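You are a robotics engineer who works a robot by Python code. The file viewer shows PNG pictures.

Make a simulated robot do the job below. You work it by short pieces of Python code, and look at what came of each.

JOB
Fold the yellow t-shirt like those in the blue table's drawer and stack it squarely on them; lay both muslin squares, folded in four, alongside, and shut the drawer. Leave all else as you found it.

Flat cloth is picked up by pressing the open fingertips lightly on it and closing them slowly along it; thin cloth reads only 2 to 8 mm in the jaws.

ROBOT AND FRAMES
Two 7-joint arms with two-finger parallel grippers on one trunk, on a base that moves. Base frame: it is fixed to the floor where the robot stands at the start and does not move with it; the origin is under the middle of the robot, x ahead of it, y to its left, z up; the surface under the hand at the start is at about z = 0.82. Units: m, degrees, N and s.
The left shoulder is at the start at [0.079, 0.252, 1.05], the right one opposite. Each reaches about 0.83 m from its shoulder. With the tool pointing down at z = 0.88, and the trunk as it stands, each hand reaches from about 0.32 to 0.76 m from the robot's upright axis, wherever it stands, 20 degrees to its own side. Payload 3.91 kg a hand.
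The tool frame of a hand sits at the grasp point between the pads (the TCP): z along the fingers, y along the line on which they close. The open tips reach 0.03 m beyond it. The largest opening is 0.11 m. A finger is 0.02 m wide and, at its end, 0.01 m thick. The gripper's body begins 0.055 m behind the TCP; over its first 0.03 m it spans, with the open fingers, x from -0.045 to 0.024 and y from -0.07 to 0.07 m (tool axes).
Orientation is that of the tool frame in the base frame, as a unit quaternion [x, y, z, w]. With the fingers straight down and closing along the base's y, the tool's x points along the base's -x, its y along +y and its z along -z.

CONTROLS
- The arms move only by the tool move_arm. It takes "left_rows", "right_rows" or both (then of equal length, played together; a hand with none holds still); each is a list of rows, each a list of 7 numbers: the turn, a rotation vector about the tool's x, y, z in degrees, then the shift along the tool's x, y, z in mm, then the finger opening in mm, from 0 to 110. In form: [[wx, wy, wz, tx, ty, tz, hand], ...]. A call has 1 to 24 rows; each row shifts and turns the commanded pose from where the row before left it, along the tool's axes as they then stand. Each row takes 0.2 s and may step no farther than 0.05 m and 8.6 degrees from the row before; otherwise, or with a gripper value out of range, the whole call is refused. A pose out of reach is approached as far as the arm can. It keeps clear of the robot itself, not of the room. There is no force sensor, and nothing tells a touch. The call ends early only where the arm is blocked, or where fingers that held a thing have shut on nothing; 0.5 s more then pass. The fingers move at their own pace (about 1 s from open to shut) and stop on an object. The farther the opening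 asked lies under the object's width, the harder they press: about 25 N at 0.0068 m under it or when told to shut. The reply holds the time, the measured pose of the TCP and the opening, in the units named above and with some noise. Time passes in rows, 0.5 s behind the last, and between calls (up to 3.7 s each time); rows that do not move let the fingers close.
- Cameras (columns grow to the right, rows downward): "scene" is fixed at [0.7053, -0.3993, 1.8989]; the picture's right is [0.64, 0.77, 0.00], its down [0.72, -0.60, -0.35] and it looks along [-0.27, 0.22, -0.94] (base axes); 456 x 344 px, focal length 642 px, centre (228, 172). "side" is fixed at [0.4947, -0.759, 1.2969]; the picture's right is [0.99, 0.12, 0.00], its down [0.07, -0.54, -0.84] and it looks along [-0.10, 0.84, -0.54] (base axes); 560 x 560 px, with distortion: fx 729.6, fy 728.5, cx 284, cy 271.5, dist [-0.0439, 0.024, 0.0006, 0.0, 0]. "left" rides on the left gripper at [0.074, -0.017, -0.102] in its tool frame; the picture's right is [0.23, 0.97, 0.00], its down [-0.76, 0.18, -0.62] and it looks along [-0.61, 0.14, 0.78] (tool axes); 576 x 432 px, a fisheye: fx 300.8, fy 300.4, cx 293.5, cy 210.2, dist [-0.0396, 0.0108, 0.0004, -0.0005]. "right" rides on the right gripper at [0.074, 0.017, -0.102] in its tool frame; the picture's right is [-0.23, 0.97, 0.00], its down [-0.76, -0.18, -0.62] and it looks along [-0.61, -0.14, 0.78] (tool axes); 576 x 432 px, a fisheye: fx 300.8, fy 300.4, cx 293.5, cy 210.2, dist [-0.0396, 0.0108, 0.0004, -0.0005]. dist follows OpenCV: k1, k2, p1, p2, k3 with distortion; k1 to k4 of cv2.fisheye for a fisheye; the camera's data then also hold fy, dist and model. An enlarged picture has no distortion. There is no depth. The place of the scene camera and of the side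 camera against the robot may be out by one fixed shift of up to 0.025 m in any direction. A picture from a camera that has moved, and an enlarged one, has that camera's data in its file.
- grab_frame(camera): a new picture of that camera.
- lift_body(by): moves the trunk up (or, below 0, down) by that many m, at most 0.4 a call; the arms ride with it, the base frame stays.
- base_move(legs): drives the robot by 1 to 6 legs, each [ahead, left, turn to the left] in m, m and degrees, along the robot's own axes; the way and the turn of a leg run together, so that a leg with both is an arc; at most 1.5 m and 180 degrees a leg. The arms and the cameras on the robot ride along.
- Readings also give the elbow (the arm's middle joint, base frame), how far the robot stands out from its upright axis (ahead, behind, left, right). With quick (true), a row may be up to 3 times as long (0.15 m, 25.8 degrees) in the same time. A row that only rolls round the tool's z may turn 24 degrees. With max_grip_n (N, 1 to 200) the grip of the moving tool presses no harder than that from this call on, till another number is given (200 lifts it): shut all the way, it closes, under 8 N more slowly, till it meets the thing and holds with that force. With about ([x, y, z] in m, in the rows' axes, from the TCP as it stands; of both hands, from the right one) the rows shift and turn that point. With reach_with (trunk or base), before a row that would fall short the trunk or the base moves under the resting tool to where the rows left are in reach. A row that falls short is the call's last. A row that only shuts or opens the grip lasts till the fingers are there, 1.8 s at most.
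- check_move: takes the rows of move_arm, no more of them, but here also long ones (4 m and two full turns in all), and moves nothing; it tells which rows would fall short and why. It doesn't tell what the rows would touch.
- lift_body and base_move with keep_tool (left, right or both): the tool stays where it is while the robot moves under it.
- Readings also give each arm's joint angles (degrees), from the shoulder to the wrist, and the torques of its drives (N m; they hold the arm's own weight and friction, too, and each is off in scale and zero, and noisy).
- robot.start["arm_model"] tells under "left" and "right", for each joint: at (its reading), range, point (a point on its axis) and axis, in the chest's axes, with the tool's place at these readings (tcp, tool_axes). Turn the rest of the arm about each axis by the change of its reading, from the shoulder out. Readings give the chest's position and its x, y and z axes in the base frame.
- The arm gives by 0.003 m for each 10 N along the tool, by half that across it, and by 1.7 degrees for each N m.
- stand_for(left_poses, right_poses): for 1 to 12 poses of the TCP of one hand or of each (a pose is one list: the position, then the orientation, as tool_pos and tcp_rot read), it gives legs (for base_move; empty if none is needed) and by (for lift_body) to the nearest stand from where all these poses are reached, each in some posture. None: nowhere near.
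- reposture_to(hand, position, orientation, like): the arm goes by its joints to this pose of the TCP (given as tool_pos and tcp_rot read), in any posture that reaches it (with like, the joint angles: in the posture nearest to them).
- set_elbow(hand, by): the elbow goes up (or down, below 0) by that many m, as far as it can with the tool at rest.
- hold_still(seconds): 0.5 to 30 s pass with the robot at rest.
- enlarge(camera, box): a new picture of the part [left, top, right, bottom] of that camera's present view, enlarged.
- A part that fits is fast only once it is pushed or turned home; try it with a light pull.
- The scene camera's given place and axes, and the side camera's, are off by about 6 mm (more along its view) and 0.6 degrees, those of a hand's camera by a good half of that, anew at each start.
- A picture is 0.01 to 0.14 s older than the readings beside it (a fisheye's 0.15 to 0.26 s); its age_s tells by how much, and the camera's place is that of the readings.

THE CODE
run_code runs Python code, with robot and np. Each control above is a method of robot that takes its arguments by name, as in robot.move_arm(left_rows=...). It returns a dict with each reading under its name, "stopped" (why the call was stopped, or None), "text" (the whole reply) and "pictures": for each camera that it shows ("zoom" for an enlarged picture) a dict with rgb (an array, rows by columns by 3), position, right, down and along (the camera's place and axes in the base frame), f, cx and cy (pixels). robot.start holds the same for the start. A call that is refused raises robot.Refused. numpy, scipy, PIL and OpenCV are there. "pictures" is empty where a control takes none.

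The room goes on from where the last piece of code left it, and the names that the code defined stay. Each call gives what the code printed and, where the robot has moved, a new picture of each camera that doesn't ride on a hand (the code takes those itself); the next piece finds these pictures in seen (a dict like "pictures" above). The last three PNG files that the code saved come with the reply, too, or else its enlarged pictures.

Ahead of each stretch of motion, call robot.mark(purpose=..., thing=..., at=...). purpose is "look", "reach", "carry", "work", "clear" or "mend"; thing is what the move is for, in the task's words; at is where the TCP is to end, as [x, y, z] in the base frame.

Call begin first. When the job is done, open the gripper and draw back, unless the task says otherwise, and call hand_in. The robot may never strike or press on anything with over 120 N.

Request:
begin()

```text
The code runs in /workdir/runs/start0.
time: 0.0
left_tool_pos: [0.4318, 0.0134, 1.0661]
left_tcp_rot: [-0.002, 1.0, 0.0, 0.001]
left_finger_gap: 0.1102
left_joint angles: [149.6, 15.3, -85.5, 96.0, -63.1, 98.1, -96.1]
left_joint torques: [16.08, 1.24, 7.4, -2.35, 0.04, 0.03, 0.0]
left_elbow: [0.3721, 0.3111, 1.1992]
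right_tool_pos: [0.3445, -0.4003, 0.9557]
right_tcp_rot: [-0.005, 1.0, -0.001, 0.003]
right_finger_gap: 0.1102
right_joint angles: [43.4, 94.4, 7.2, 131.6, 104.9, -99.9, 42.2]
right_joint torques: [9.12, 16.68, 5.08, -2.28, 0.03, -0.07, -0.04]
right_elbow: [0.103, -0.584, 1.0841]
trunk travel left (down, up): [-0.312, 0.203]
robot x, y, heading: [0.0036, 0.0009, 0.0]
stands out: [0.48, 0.31, 0.37, 0.66]
chest position: [0.0622, 0.0002, 1.0605]
chest axes: [[0.8388, 0.0, -0.5444], [0.0, 1.0, 0.0], [0.5444, 0.0, 0.8388]]
at 0 s; pictures: scene, side
```

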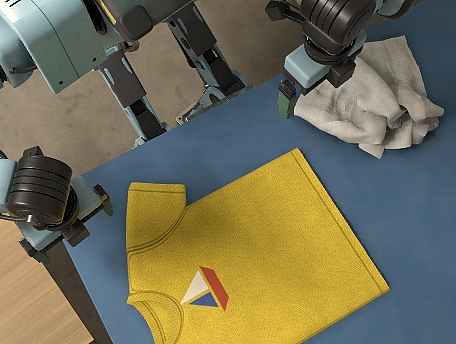

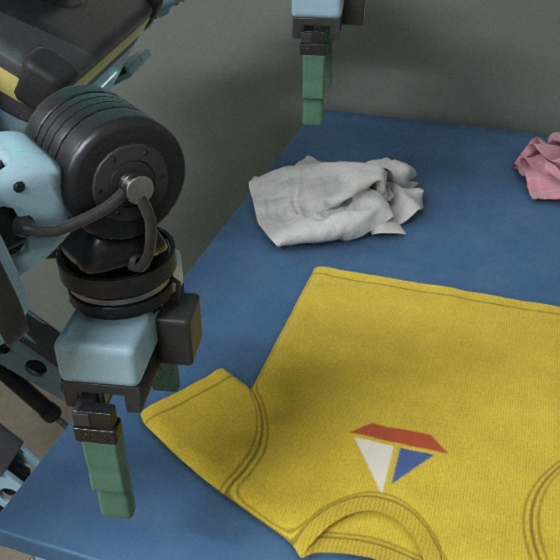

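```python
import numpy as np, cv2, json
from PIL import Image
print(robot.start.keys())
for k,v in robot.start.items():
    if k not in('pictures','text'): print(k,v)
for c,p in robot.start['pictures'].items():
    print(c,{k:v for k,v in p.items() if k!='rgb'})
P={}
for c in ['left','right']:
    r=robot.grab_frame(camera=c)
    p=r['pictures'][c]; P[c]=p
    print(c,{k:v for k,v in p.items() if k!='rgb'})
    Image.fromarray(p['rgb']).resize((1152,864),Image.LANCZOS).save(f'{c}0.png')
```

```text
dict_keys(['stopped', 'text', 'time', 'left_tool_pos', 'left_tcp_rot', 'left_finger_gap', 'left_joint angles', 'left_joint torques', 'left_elbow', 'right_tool_pos', 'right_tcp_rot', 'right_finger_gap', 'right_joint angles', 'right_joint torques', 'right_elbow', 'trunk travel left (down, up)', 'robot x, y, heading', 'stands out', 'chest position', 'chest axes', 'pictures', 'arm_model'])
stopped None
time 0.0
left_tool_pos [0.4318, 0.0134, 1.0661]
left_tcp_rot [-0.002, 1.0, 0.0, 0.001]
left_finger_gap 0.1102
left_joint angles [149.6, 15.3, -85.5, 96.0, -63.1, 98.1, -96.1]
left_joint torques [16.08, 1.24, 7.4, -2.35, 0.04, 0.03, 0.0]
left_elbow [0.3721, 0.3111, 1.1992]
right_tool_pos [0.3445, -0.4003, 0.9557]
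right_tcp_rot [-0.005, 1.0, -0.001, 0.003]
right_finger_gap 0.1102
right_joint angles [43.4, 94.4, 7.2, 131.6, 104.9, -99.9, 42.2]
right_joint torques [9.12, 16.68, 5.08, -2.28, 0.03, -0.07, -0.04]
right_elbow [0.103, -0.584, 1.0841]
trunk travel left (down, up) [-0.312, 0.203]
robot x, y, heading [0.0036, 0.0009, 0.0]
stands out [0.48, 0.31, 0.37, 0.66]
chest position [0.0622, 0.0002, 1.0605]
chest axes [[0.8388, 0.0, -0.5444], [0.0, 1.0, 0.0], [0.5444, 0.0, 0.8388]]
arm_model {'left': {'at': [149.57, 15.27, -85.48, 96.03, -63.13, 98.1, -96.07], 'range': [[-66.0, 170.0], [-23.0, 147.0], [-147.0, 147.0], [2.0, 144.0], [-164.0, 164.0], [-115.0, 115.0], [-172.0, 172.0]], 'point': [[0.02, 0.182, 0.0], [0.02, 0.252, 0.0], [0.0688, 0.2783, 0.083], [0.1846, 0.3108, 0.2848], [0.2007, 0.2189, 0.3279], [0.2035, 0.0134, 0.365], [0.2335, 0.0133, 0.3189]], 'axis': [[0.0, -1.0, 0.0], [-0.8622, 0.0, 0.5065], [-0.4886, -0.2634, -0.8318], [0.8701, -0.076, -0.487], [-0.0134, 0.984, -0.1775], [0.8328, 0.1093, 0.5427], [-0.546, 0.0005, 0.8378]], 'slides': [False, False, False, False, False, False, False], 'tcp': [0.3072, 0.0133, 0.2058], 'tool_axes': [[-0.8378, -0.0036, -0.546], [-0.0028, 1.0, -0.0024], [0.546, -0.0005, -0.8378]]}, 'right': {'at': [43.38, 94.4, 7.23, 131.62, 104.88, -99.93, 42.23], 'range': [[-66.0, 170.0], [-23.0, 147.0], [-147.0, 147.0], [2.0, 144.0], [-164.0, 164.0], [-115.0, 115.0], [-172.0, 172.0]], 'point': [[0.02, -0.182, 0.0], [0.02, -0.252, 0.0], [0.0147, -0.3515, 0.0056], [0.0215, -0.5835, 0.0417], [0.0831, -0.5399, 0.1115], [0.1895, -0.4001, 0.2244], [0.2198, -0.4001, 0.1785]], 'axis': [[0.0, -1.0, 0.0], [-0.7268, 0.0, -0.6868], [-0.0527, -0.9971, 0.0557], [-0.7708, 0.0761, 0.6325], [0.5096, 0.6694, 0.5405], [0.5674, -0.7337, 0.3738], [0.5493, -0.0009, -0.8356]],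 'slides': [False, False, False, False, False, False, False], 'tcp': [0.2939, -0.4002, 0.0656], 'tool_axes': [[-0.8356, -0.01, -0.5493], [-0.0078, 0.9999, -0.0063], [0.5493, -0.0009, -0.8356]]}}
scene {'position': array([ 0.7053, -0.3993,  1.8989]), 'right': array([0.6414, 0.7672, 0.    ]), 'down': array([ 0.7189, -0.601 , -0.3494]), 'along': array([-0.268 ,  0.2241, -0.937 ]), 'f': 641.9, 'cx': 228.0, 'cy': 172.0, 'age_s': 0.068}
right {'position': array([ 0.2701, -0.3832,  1.0561]), 'right': array([0.2181, 0.9759, 0.001 ]), 'down': array([ 0.7589, -0.1703,  0.6286]), 'along': array([ 0.6136, -0.1363, -0.7778]), 'f': 300.8, 'cx': 293.5, 'cy': 210.2, 'fy': 300.4, 'dist': array([-0.0396,  0.0108,  0.0004, -0.0005]), 'model': 'fisheye', 'age_s': 0.239}
left {'position': array([ 0.3576, -0.0042,  1.1682]), 'right': array([-2.304e-01,  9.731e-01, -9.000e-04]), 'down': array([0.7592, 0.1803, 0.6255]), 'along': array([ 0.6088,  0.1434, -0.7803]), 'f': 300.8, 'cx': 293.5, 'cy': 210.2, 'fy': 300.4, 'dist': array([-0.0396,  0.0108,  0.0004, -0.0005]), 'model': 'fisheye', 'age_s': 0.191}
side {'position': array([ 0.4947, -0.759 ,  1.2969]), 'right': array([0.9924, 0.1234, 0.    ]), 'down': array([ 0.0665, -0.5353, -0.842 ]), 'along': array([-0.1039,  0.8356, -0.5395]), 'f': 729.6, 'cx': 284.0, 'cy': 271.5, 'fy': 728.5, 'dist': array([-0.0439,  0.024 ,  0.0006,  0.    ,  0.    ]), 'model': 'radial', 'age_s': 0.079}
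left {'position': array([ 0.3576, -0.0042,  1.1682]), 'right': array([-2.304e-01,  9.731e-01, -9.000e-04]), 'down': array([0.7592, 0.1803, 0.6255]), 'along': array([ 0.6088,  0.1434, -0.7803]), 'f': 300.8, 'cx': 293.5, 'cy': 210.2, 'fy': 300.4, 'dist': array([-0.0396,  0.0108,  0.0004, -0.0005]), 'model': 'fisheye', 'age_s': 0.191}
right {'position': array([ 0.2701, -0.3832,  1.0561]), 'right': array([0.2181, 0.9759, 0.001 ]), 'down': array([ 0.7589, -0.1703,  0.6286]), 'along': array([ 0.6136, -0.1363, -0.7778]), 'f': 300.8, 'cx': 293.5, 'cy': 210.2, 'fy': 300.4, 'dist': array([-0.0396,  0.0108,  0.0004, -0.0005]), 'model': 'fisheye', 'age_s': 0.239}
at 0 s; pictures: left0.png, right0.png
```

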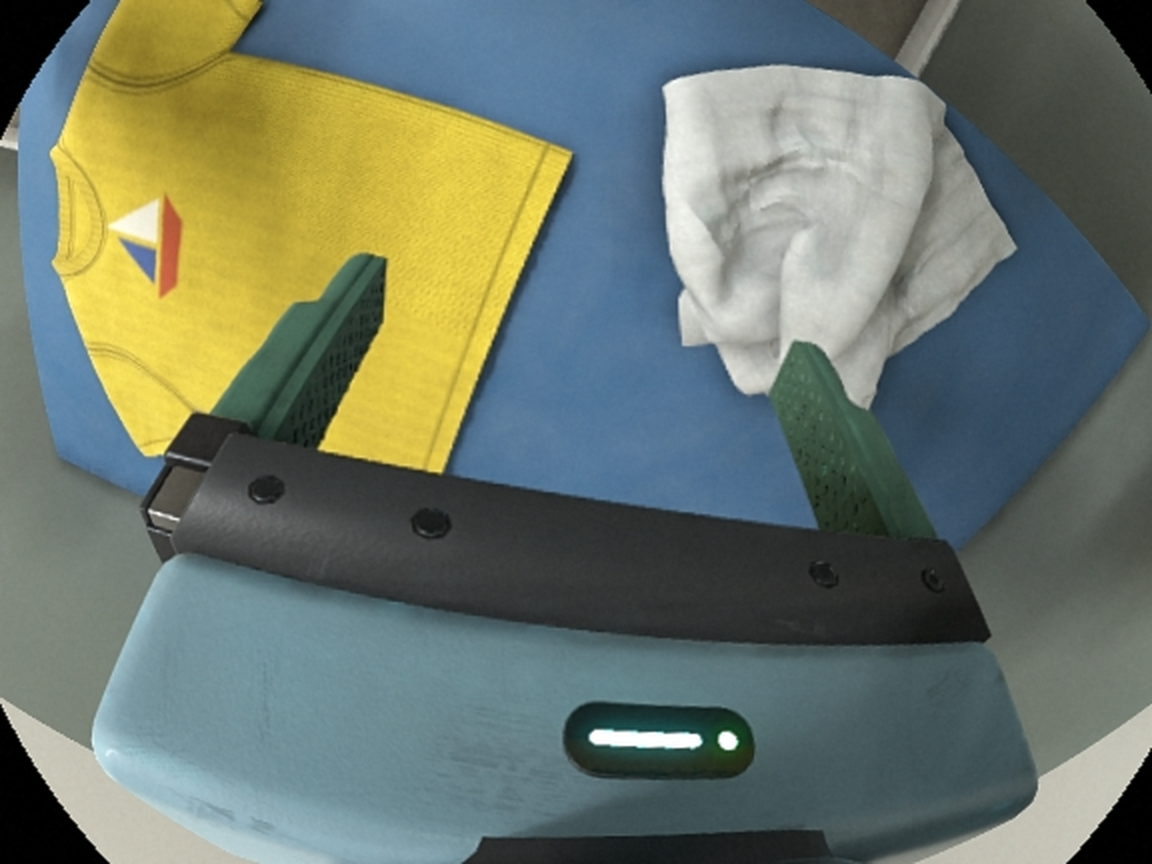

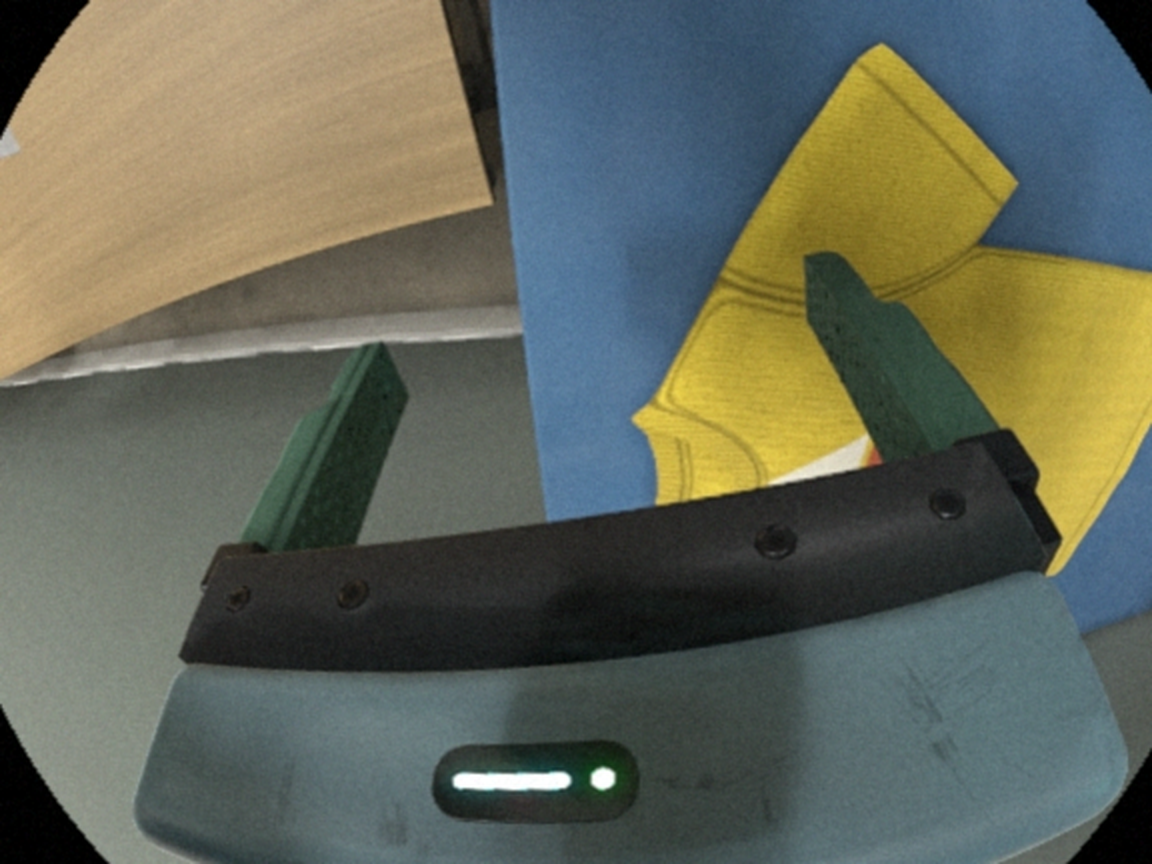

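```python
from scipy.spatial.transform import Rotation as R
def proj(p,X):
    X=np.asarray(X,float); d=X-p['position']
    x=d@p['right']; y=d@p['down']; z=d@p['along']
    fy=p.get('fy',p['f']); m=p.get('model')
    if m=='fisheye':
        r=np.hypot(x,y); th=np.arctan2(r,z); k=p['dist']
        td=th*(1+k[0]*th**2+k[1]*th**4+k[2]*th**6+k[3]*th**8)
        s=td/np.maximum(r,1e-9); u=p['f']*x*s+p['cx']; v=fy*y*s+p['cy']
        ok=th<1.35
    else:
        zz=np.where(z>1e-3,z,1e-3); a=x/zz; b=y/zz; ok=z>1e-3
        if m=='radial':
            k1,k2,p1,p2,k3=p['dist']; r2=a*a+b*b; s=1+k1*r2+k2*r2**2+k3*r2**3
            a,b=a*s+2*p1*a*b+p2*(r2+2*a*a), b*s+p1*(r2+2*b*b)+2*p2*a*b
            ok=ok&(r2<1)
        u=p['f']*a+p['cx']; v=fy*b+p['cy']
    return np.stack([np.where(ok,u,-1e4),np.where(ok,v,-1e4)],-1)
def ray(p,u,v):
    fy=p.get('fy',p['f']); m=p.get('model')
    K=np.array([[p['f'],0,p['cx']],[0,fy,p['cy']],[0,0,1.]])
    if m=='fisheye':
        a=(u-p['cx'])/p['f']; b=(v-p['cy'])/fy; td=np.hypot(a,b); th=td; k=p['dist']
        for _ in range(20): th=td/(1+k[0]*th**2+k[1]*th**4+k[2]*th**6+k[3]*th**8)
        s=np.sin(th)/max(td,1e-9); d=np.array([a*s,b*s,np.cos(th)])
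    elif m=='radial':
        a,b=cv2.undistortPoints(np.array([[[u,v]]],float),K,np.array(p['dist'],float))[0,0]; d=np.array([a,b,1])
    else: d=np.array([(u-p['cx'])/p['f'],(v-p['cy'])/fy,1])
    d=d[0]*p['right']+d[1]*p['down']+d[2]*p['along']; return d/np.linalg.norm(d)
def onz(p,u,v,z=0.82):
    d=ray(p,u,v); return p['position']+d*(z-p['position'][2])/d[2]
def tri(obs):
    A=np.zeros((3,3)); b=np.zeros(3)
    for p,u,v in obs:
        d=ray(p,u,v); M=np.eye(3)-np.outer(d,d); A+=M; b+=M@p['position']
    X=np.linalg.solve(A,b)
    return X,[float(np.linalg.norm(np.cross(X-p['position'],ray(p,u,v)))) for p,u,v in obs]
def ortho(p,x0=0.15,x1=1.05,y0=-0.6,y1=0.7,z=0.82,s=800,grid=0.1,name=None):
    H=int((x1-x0)*s); W=int((y1-y0)*s)
    xs=x1-(np.arange(H)+.5)/s; ys=y1-(np.arange(W)+.5)/s
    X=np.stack(np.broadcast_arrays(xs[:,None],ys[None,:],z),-1)
    uv=proj(p,X).astype(np.float32)
    im=cv2.remap(np.ascontiguousarray(p['rgb']),uv[...,0],uv[...,1],cv2.INTER_CUBIC)
    if grid:
        ov=im.copy()
        for x in np.arange(np.ceil(x0/grid-1e-6)*grid,x1,grid):
            r=int((x1-x)*s); cv2.line(ov,(0,r),(W,r),(255,255,255),1)
        for y in np.arange(np.ceil(y0/grid-1e-6)*grid,y1,grid):
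            c=int((y1-y)*s); cv2.line(ov,(c,0),(c,H),(255,255,255),1)
        im=cv2.addWeighted(im,.7,ov,.3,0)
        for x in np.arange(np.ceil(x0/grid-1e-6)*grid,x1,grid):
            r=int((x1-x)*s); cv2.putText(im,f'{x:.2f}',(2,r-2),0,0.45,(255,60,60),1)
        for y in np.arange(np.ceil(y0/grid-1e-6)*grid,y1,grid):
            c=int((y1-y)*s); cv2.putText(im,f'{y:.2f}',(c+2,12),0,0.45,(60,255,60),1)
    if name: Image.fromarray(im).save(name)
    return im
S0=robot.start['pictures']
ortho(S0['scene'],name='o1.png'); ortho(S0['side'],name='o2.png'); ortho(P['left'],name='o3.png')
```

```text
at 0 s; pictures: o1.png, o2.png, o3.png
```

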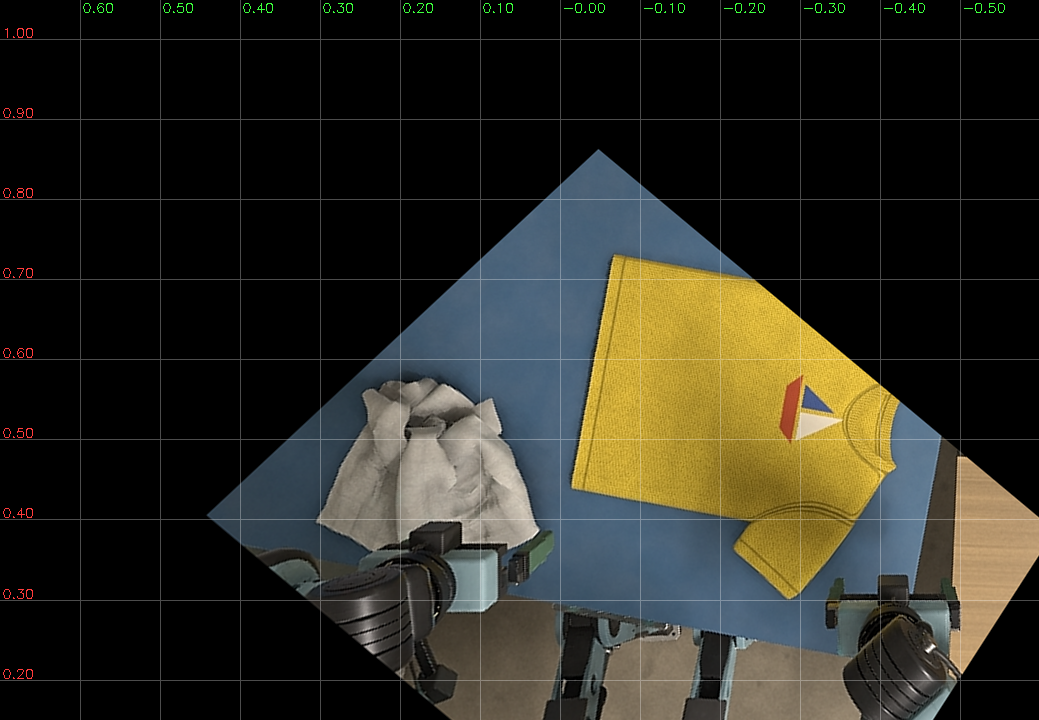

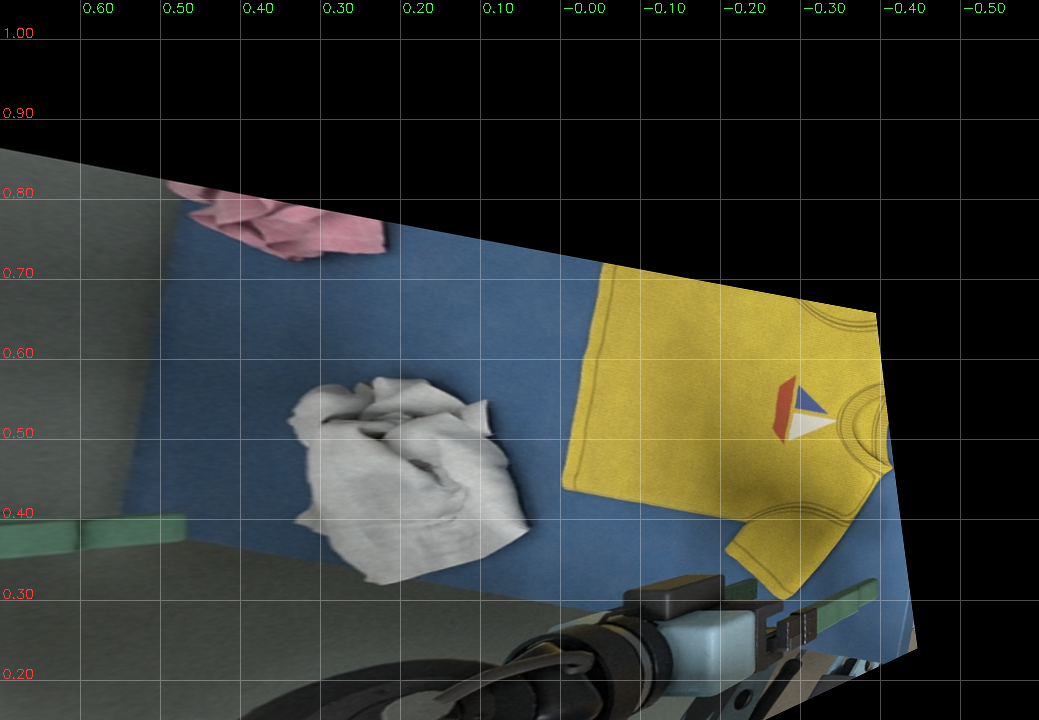

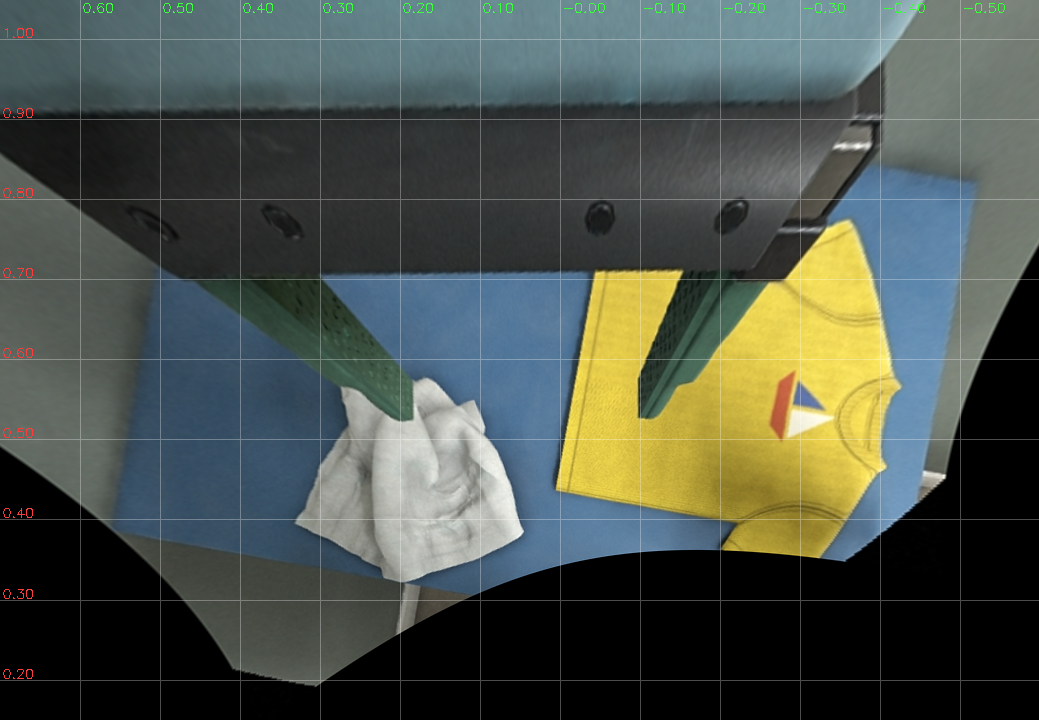

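```python
r=robot.enlarge(camera='scene',box=[100,40,290,180]); Image.fromarray(r['pictures']['zoom']['rgb']).save('z1.png'); print(r['pictures']['zoom']['rgb'].shape)
r=robot.enlarge(camera='side',box=[0,330,230,560]); Image.fromarray(r['pictures']['zoom']['rgb']).save('z2.png')
r=robot.enlarge(camera='side',box=[230,80,560,300]); Image.fromarray(r['pictures']['zoom']['rgb']).save('z3.png')
print(r['text'])
```

```text
(344, 456, 3)
1.68 times; it has an f, cx and cy of its own
at 0 s; pictures: z1.png, z2.png, z3.png
```

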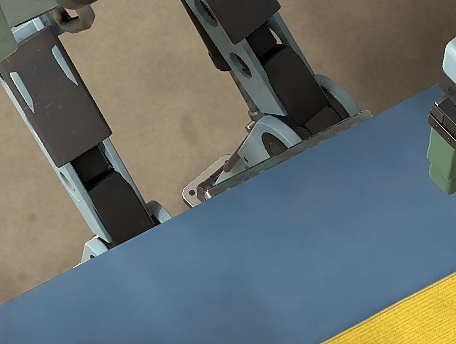

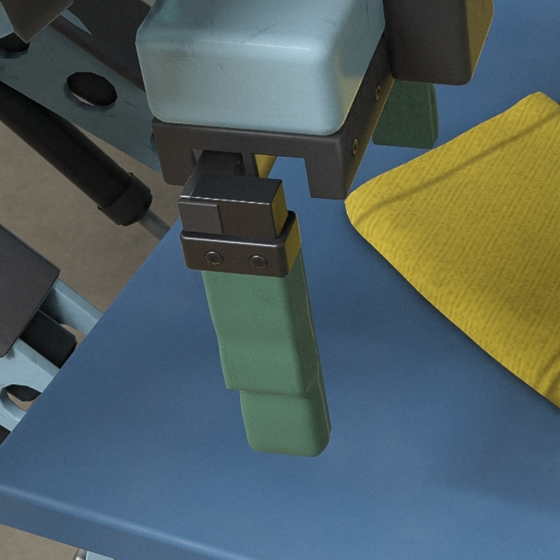

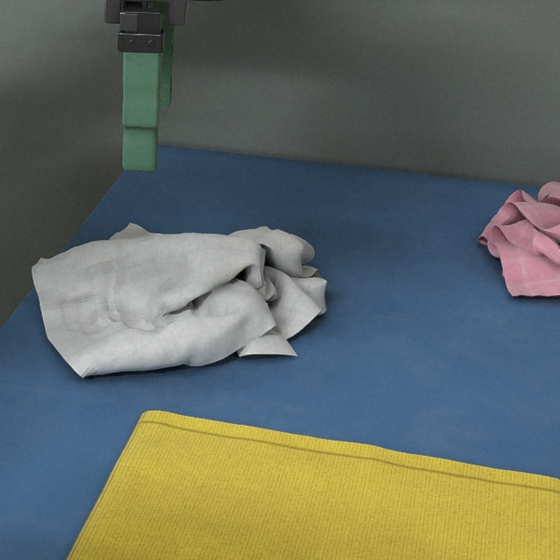

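```python
pr=P['right']; pl=P['left']; sc=S0['scene']; sd=S0['side']
for z in (0.82,0.76,0.72,0.6):
    print(z,onz(pr,246,102,z).round(3),onz(pr,220,0,z).round(3),onz(pr,0,189,z).round(3),onz(sc,44,262,z).round(3),onz(sc,90,341,z).round(3))
# table corners in left cam
print('FL',onz(pl,574,160)); print('farR',onz(pl,28,228))
print('edge scene',onz(sc,100,169),onz(sc,280,75),onz(sc,64,240),onz(sc,112,343))
print('edge side',onz(sd,0,510),onz(sd,300,128),onz(sd,322,110),onz(sd,559,134))
# triangulate shirt hem corner + sleeve corners
print(tri([(sc,298,148),(sd,316,267),(pl,286.5,76.5)]))
print(tri([(sc,186,184.5),(sd,221,369),(pr,509,92)]))
print(tri([(sc,130,183),(sd,141,413),(pr,441,22)]))
print(tri([(pl,26,74),(pr,316,208)]))
ortho(pr,x0=-0.2,x1=0.9,y0=-1.2,y1=0.1,name='o1.png',z=0.76)
```

```text
0.82 [ 0.337 -0.438  0.82 ] [ 0.247 -0.434  0.82 ] [ 0.321 -0.843  0.82 ] [ 0.321 -0.487  0.82 ] [ 0.478 -0.503  0.82 ]
0.76 [ 0.353 -0.451  0.76 ] [ 0.242 -0.447  0.76 ] [ 0.334 -0.96   0.76 ] [ 0.3   -0.492  0.76 ] [ 0.466 -0.509  0.76 ]
0.72 [ 0.365 -0.461  0.72 ] [ 0.238 -0.456  0.72 ] [ 0.342 -1.038  0.72 ] [ 0.286 -0.495  0.72 ] [ 0.457 -0.513  0.72 ]
0.6 [ 0.399 -0.488  0.6  ] [ 0.226 -0.481  0.6  ] [ 0.368 -1.272  0.6  ] [ 0.243 -0.505  0.6  ] [ 0.432 -0.524  0.6  ]
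FL [0.3860838 0.5519426 0.82     ]
farR [ 0.82224007 -0.52440228  0.82      ]
edge scene [ 0.24477298 -0.31403342  0.82      ] [0.30913068 0.06079995 0.82      ] [ 0.31127979 -0.43871177  0.82      ] [ 0.50378416 -0.47748574  0.82      ]
edge side [ 0.21944756 -0.4030708   0.82      ] [0.37305364 0.44694092 0.82      ] [0.40419877 0.54174777 0.82      ] [0.82194641 0.47855494 0.82      ]
(array([ 4.39845175e-01, -7.38568764e-04,  8.12618839e-01]), [0.009701988462824818, 0.0037564618019235198, 0.007113561999967108])
(array([ 0.36204762, -0.20693062,  0.82273717]), [0.008947606824634313, 0.0030253978359771555, 0.011561065978952996])
(array([ 0.29812786, -0.28003526,  0.82326045]), [0.009524501923446477, 0.003860388491686933, 0.012150373000157576])
(array([ 0.46131847, -0.4025907 ,  0.81897752]), [0.0016378390831339755, 0.0016378390831338055])
at 0 s; pictures: o1.png
```

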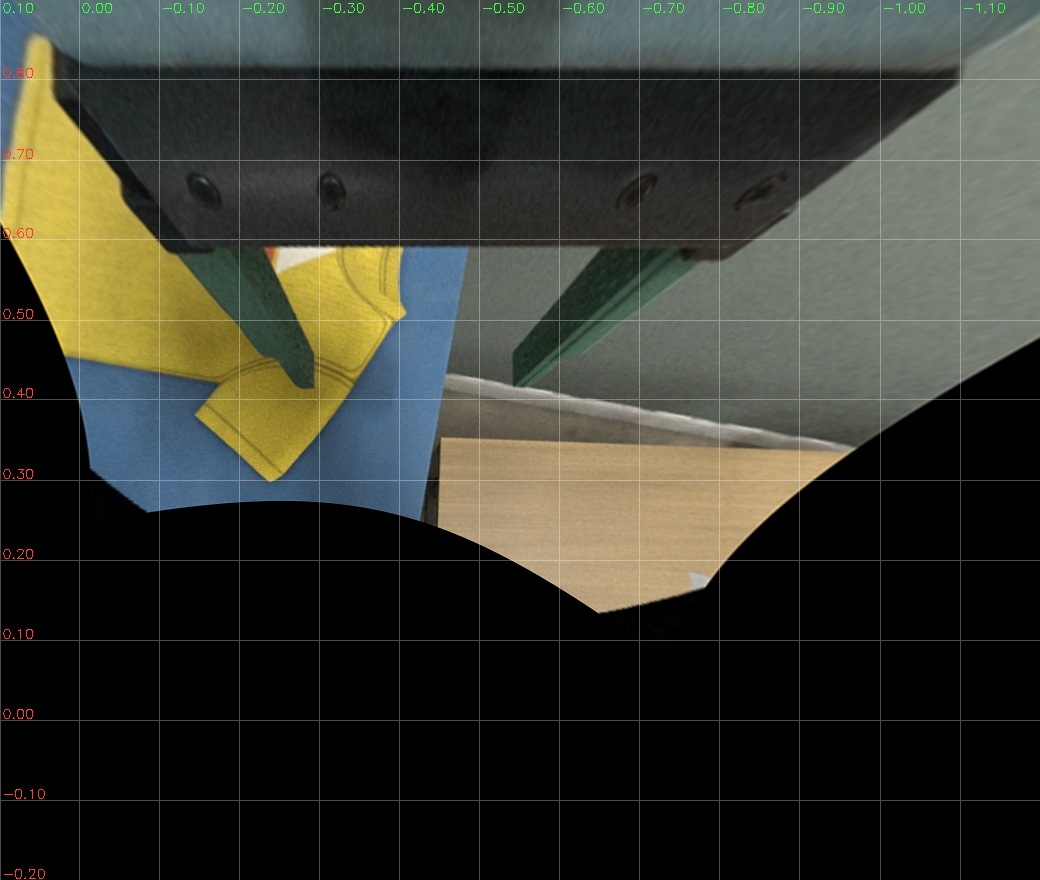

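```python
LAST={}
def upd(r):
    for k,v in r.items():
        if k not in ('pictures','text'): LAST[k]=v
    return r
upd(robot.start)
def st(r=None):
    if r is not None: upd(r)
    L=LAST
    print('t',L['time'],'stopped',L.get('stopped'),'base',L['robot x, y, heading'],'chest',L['chest position'],'trunk',L['trunk travel left (down, up)'])
    for h in('left','right'):
        print(' ',h,L[h+'_tool_pos'],L[h+'_tcp_rot'],'gap',L[h+'_finger_gap'],'q',L[h+'_joint angles'],'elbow',L[h+'_elbow'])
def snap(c,name=None,k=2,rot=True):
    r=robot.grab_frame(camera=c); upd(r); p=r['pictures'][c]
    if name:
        im=Image.fromarray(p['rgb']); im=im.resize((int(im.width*k),int(im.height*k)),Image.LANCZOS)
        im.save(name)
    return p
robot.mark(purpose='look',thing="blue table's drawer",at=[0.13,0.05,1.066])
r=robot.base_move(legs=[[-0.31,0.085,-9.5]]); st(r); print(r['text'])
PL1=snap('left','l.png'); PR1=snap('right','r.png')
```

```text
t 2.5 stopped None base [-0.298, 0.1083, -9.6] chest [-0.2391, 0.0994, 1.0604] trunk [-0.312, 0.203]
  left [0.1278, 0.0519, 1.066] [0.08, 0.997, 0.0, 0.001] gap 0.1102 q [149.6, 15.3, -85.5, 96.0, -63.1, 98.1, -96.1] elbow [0.1182, 0.3551, 1.1991]
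  right [-0.0265, -0.3416, 0.9559] [0.078, 0.997, -0.001, 0.003] gap 0.1102 q [43.4, 94.4, 7.2, 131.6, 104.9, -99.9, 42.2] elbow [-0.294, -0.4828, 1.0841]
time: 2.5
left_tool_pos: [0.1278, 0.0519, 1.066]
left_tcp_rot: [0.08, 0.997, 0.0, 0.001]
left_finger_gap: 0.1102
left_joint angles: [149.6, 15.3, -85.5, 96.0, -63.1, 98.1, -96.1]
left_joint torques: [16.04, 0.87, 7.08, -2.24, 0.0, -0.03, 0.03]
left_elbow: [0.1182, 0.3551, 1.1991]
right_tool_pos: [-0.0265, -0.3416, 0.9559]
right_tcp_rot: [0.078, 0.997, -0.001, 0.003]
right_finger_gap: 0.1102
right_joint angles: [43.4, 94.4, 7.2, 131.6, 104.9, -99.9, 42.2]
right_joint torques: [9.62, 16.61, 5.14, -1.98, -0.01, -0.06, -0.02]
right_elbow: [-0.294, -0.4828, 1.0841]
trunk travel left (down, up): [-0.312, 0.203]
robot x, y, heading: [-0.298, 0.1083, -9.6]
stands out: [0.48, 0.31, 0.37, 0.65]
chest position: [-0.2391, 0.0994, 1.0604]
chest axes: [[0.8276, -0.1378, -0.5441], [0.1642, 0.9864, -0.0001], [0.5367, -0.0893, 0.839]]
at 2 s; pictures: scene, side, l.png, r.png
```

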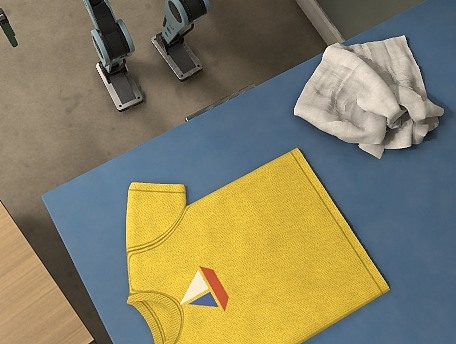

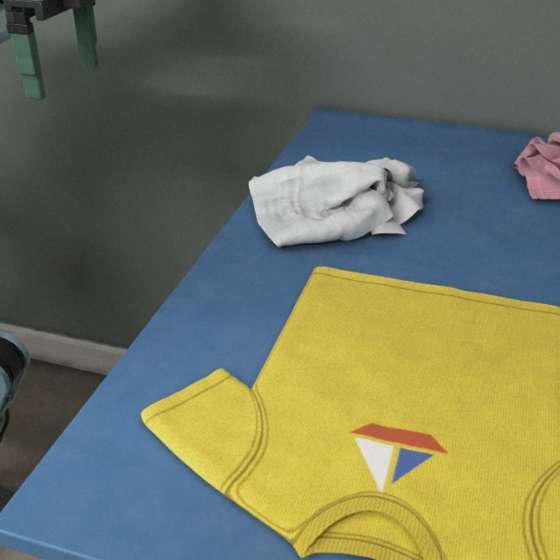

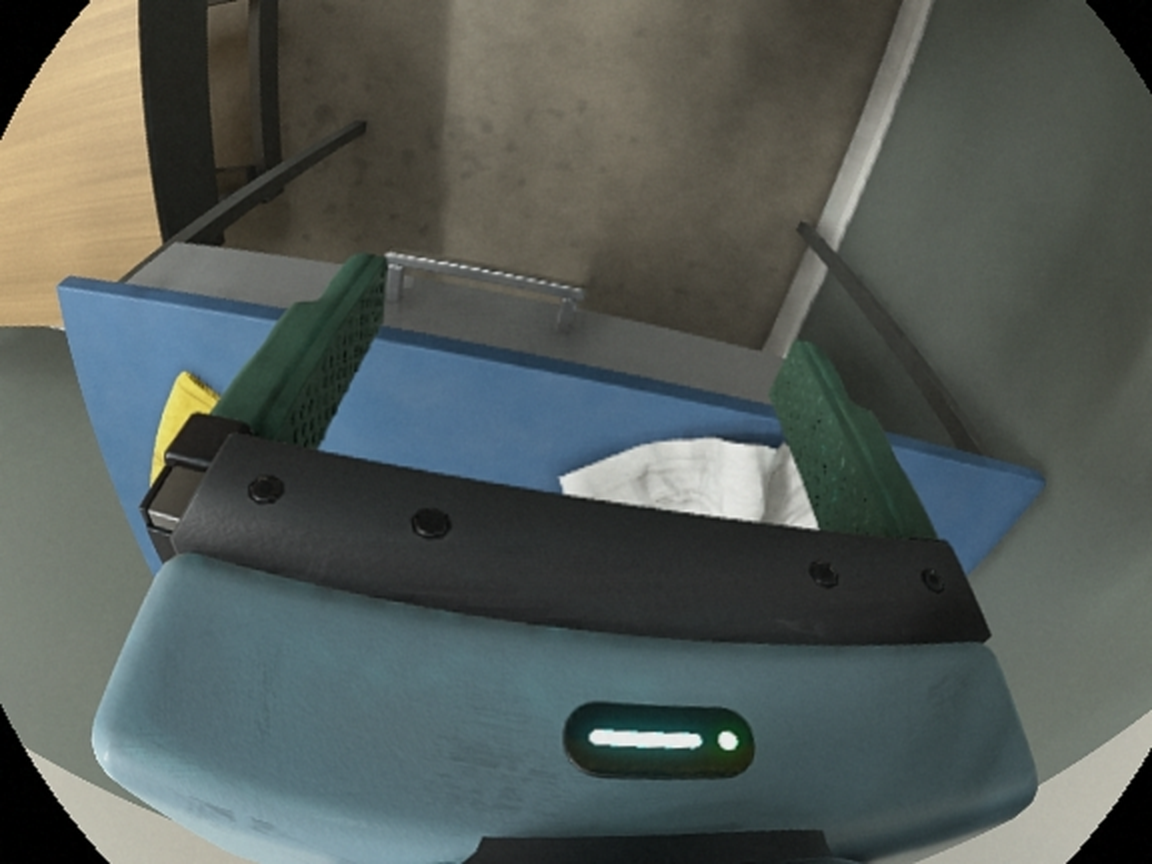

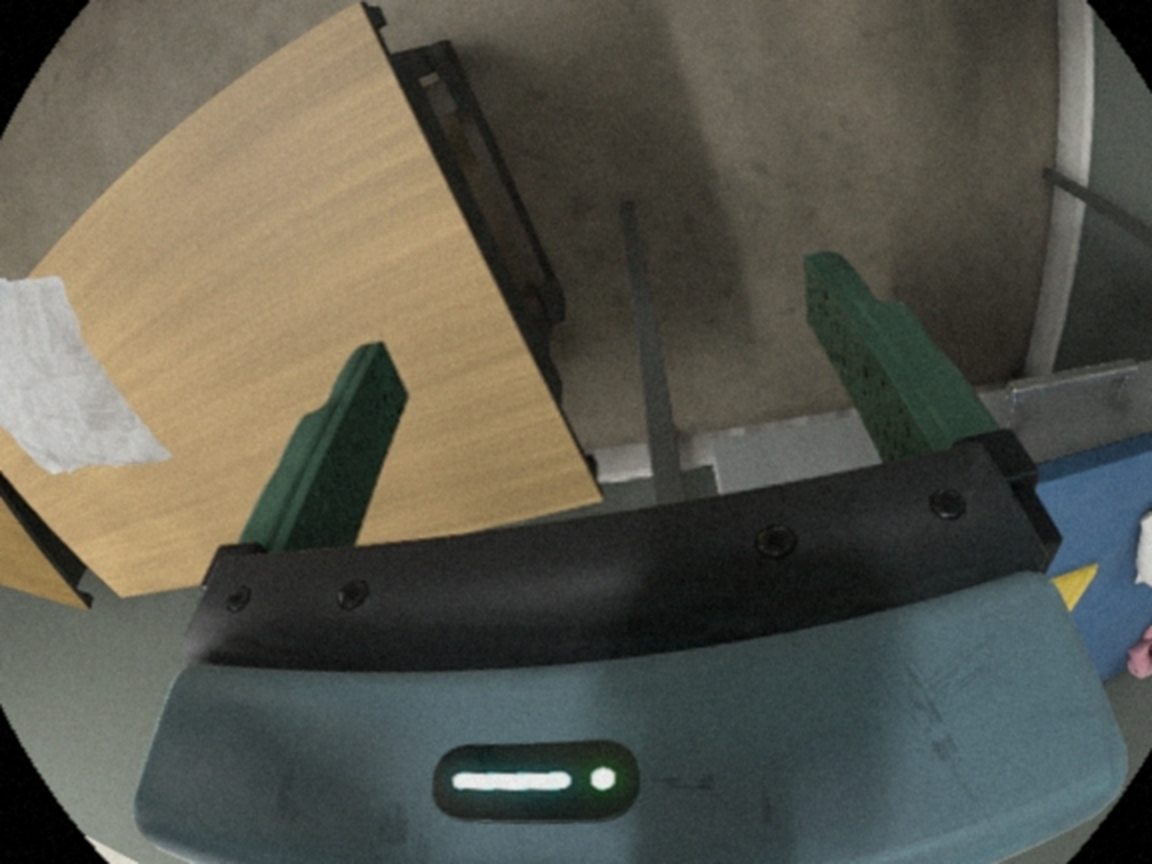

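```python
def zoom(c,box,name=None,k=1):
    r=robot.enlarge(camera=c,box=[int(b) for b in box]); p=r['pictures']['zoom']
    if name:
        im=Image.fromarray(p['rgb'])
        if k!=1: im=im.resize((int(im.width*k),int(im.height*k)),Image.LANCZOS)
        im.save(name)
    return p
S1=dict(seen)
Zw=zoom('right',[0,120,160,260],'z1.png',1.5)
Zh=zoom('left',[170,90,330,200],'z2.png',1.5)
Zs=zoom('scene',[170,60,275,140],'z3.png',2)
print({k:v for k,v in Zh.items() if k!='rgb'})
```

```text
{'position': array([0.0515, 0.0467, 1.1684]), 'right': array([-6.750e-02,  9.977e-01, -7.000e-04]), 'down': array([0.7783, 0.0531, 0.6256]), 'along': array([ 0.6242,  0.0417, -0.7801]), 'f': 960.7, 'cx': 450.9, 'cy': 523.8, 'age_s': 0.211}
at 2 s; pictures: z1.png, z2.png, z3.png
```

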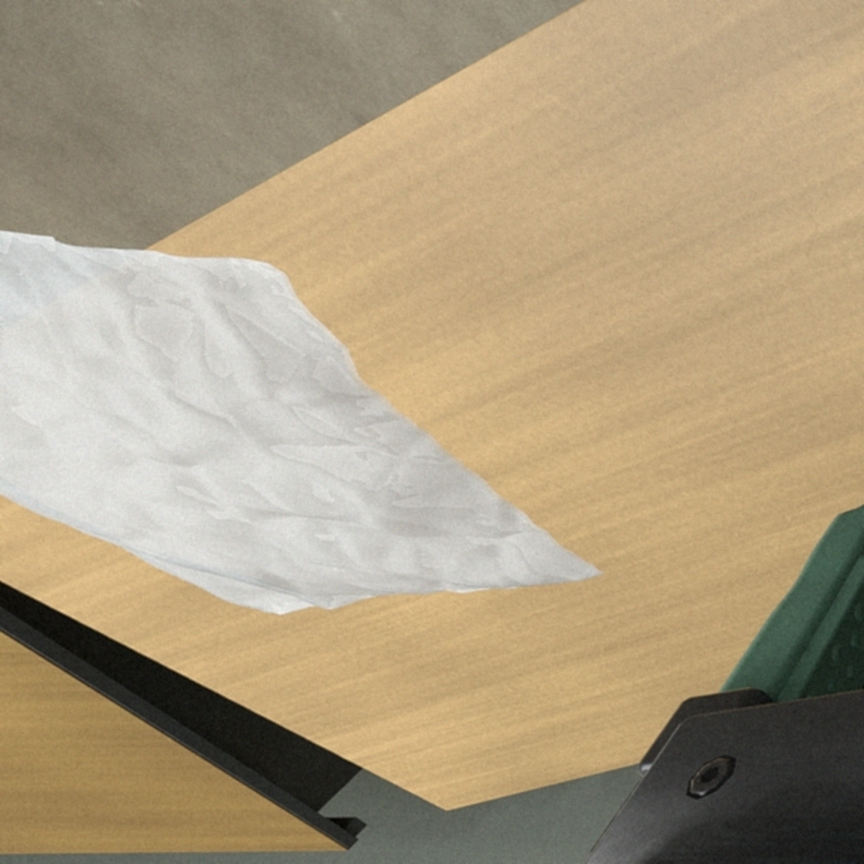

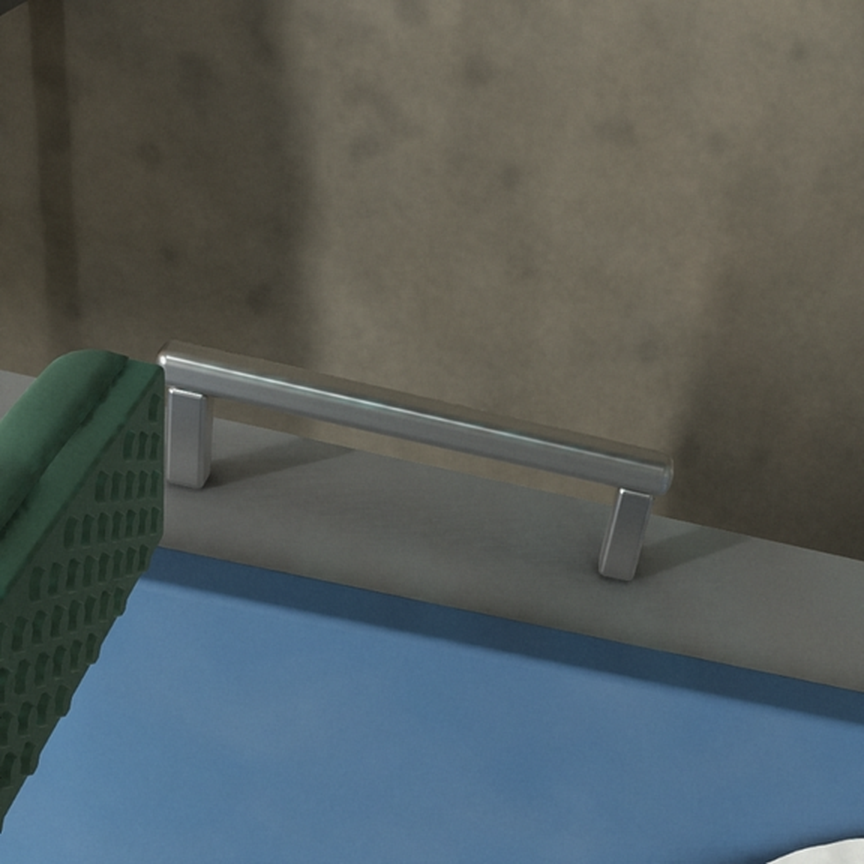

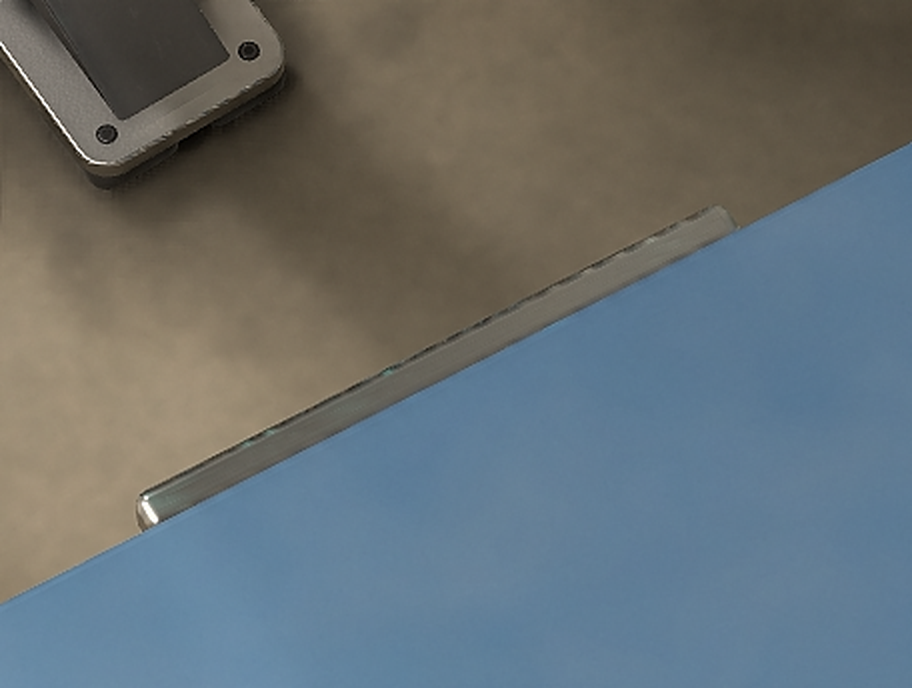

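```python
print('handle R end',tri([(Zh,165/1.5,365/1.5),(Zs,143/2,515/2),(PR1,1009/2,385/2)]))
print('handle L end',tri([(Zh,672/1.5,472/1.5),(Zs,730/2,222/2),(PR1,1138/2,363/2)]))
print('handle R end',tri([(Zh,165/1.5,365/1.5),(PR1,1009/2,385/2)]))
print('handle L end',tri([(Zh,672/1.5,472/1.5),(PR1,1138/2,363/2)]))
print('FL corner',tri([(PL1,1046/2,485/2),(pl,574,160)]), onz(PL1,1046/2,485/2))
print('FR corner',onz(PL1,58/2,290/2),onz(S1['scene'],42,194), onz(S1['side'],0,527))
print('shirt hem corner', tri([(pl,286.5,76.5),(PR1,1098/2,565/2)]))
print('sleeve', tri([(pr,441,22),(PL1,182/2,371/2)]))
print('drawer bottom right corner',tri([(PL1,177/2,241/2),(PR1,713/2,433/2)]))
Image.fromarray(S1['scene']['rgb']).resize((1368,1032),Image.LANCZOS).save('s.png')
Zr=zoom('right',[470,160,576,240],'z1.png',1.5)
```

```text
handle R end (array([ 0.23333719, -0.10041074,  0.74139159]), [0.004999082501931711, 0.014682204774171276, 0.013542577036947908])
handle L end (array([0.25886833, 0.05534801, 0.74600855]), [0.004377088508873927, 0.018711594370358617, 0.015800350904651296])
handle R end (array([ 0.22930914, -0.09267119,  0.7493885 ]), [0.0055979196622815384, 0.0055979196622814855])
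handle L end (array([0.25058374, 0.06064816, 0.75873759]), [0.0043071837231978575, 0.004307183723197758])
FL corner (array([0.38706612, 0.56832358, 0.81503203]), [0.004489940876689605, 0.004489940876689904]) [0.38621355 0.56894916 0.82      ]
FR corner [ 0.21569044 -0.40624337  0.82      ] [ 0.21731961 -0.42068046  0.82      ] [ 0.22680165 -0.41879987  0.82      ]
shirt hem corner (array([0.43291541, 0.009811  , 0.82940549]), [0.004791429548939174, 0.004791429548939137])
sleeve (array([ 0.29343677, -0.26953182,  0.82729633]), [0.0016513577622852252, 0.0016513577622852317])
drawer bottom right corner (array([ 0.22398195, -0.33546542,  0.70190012]), [0.005419458273903331, 0.005419458273903428])
at 2 s; pictures: s.png, z1.png
```

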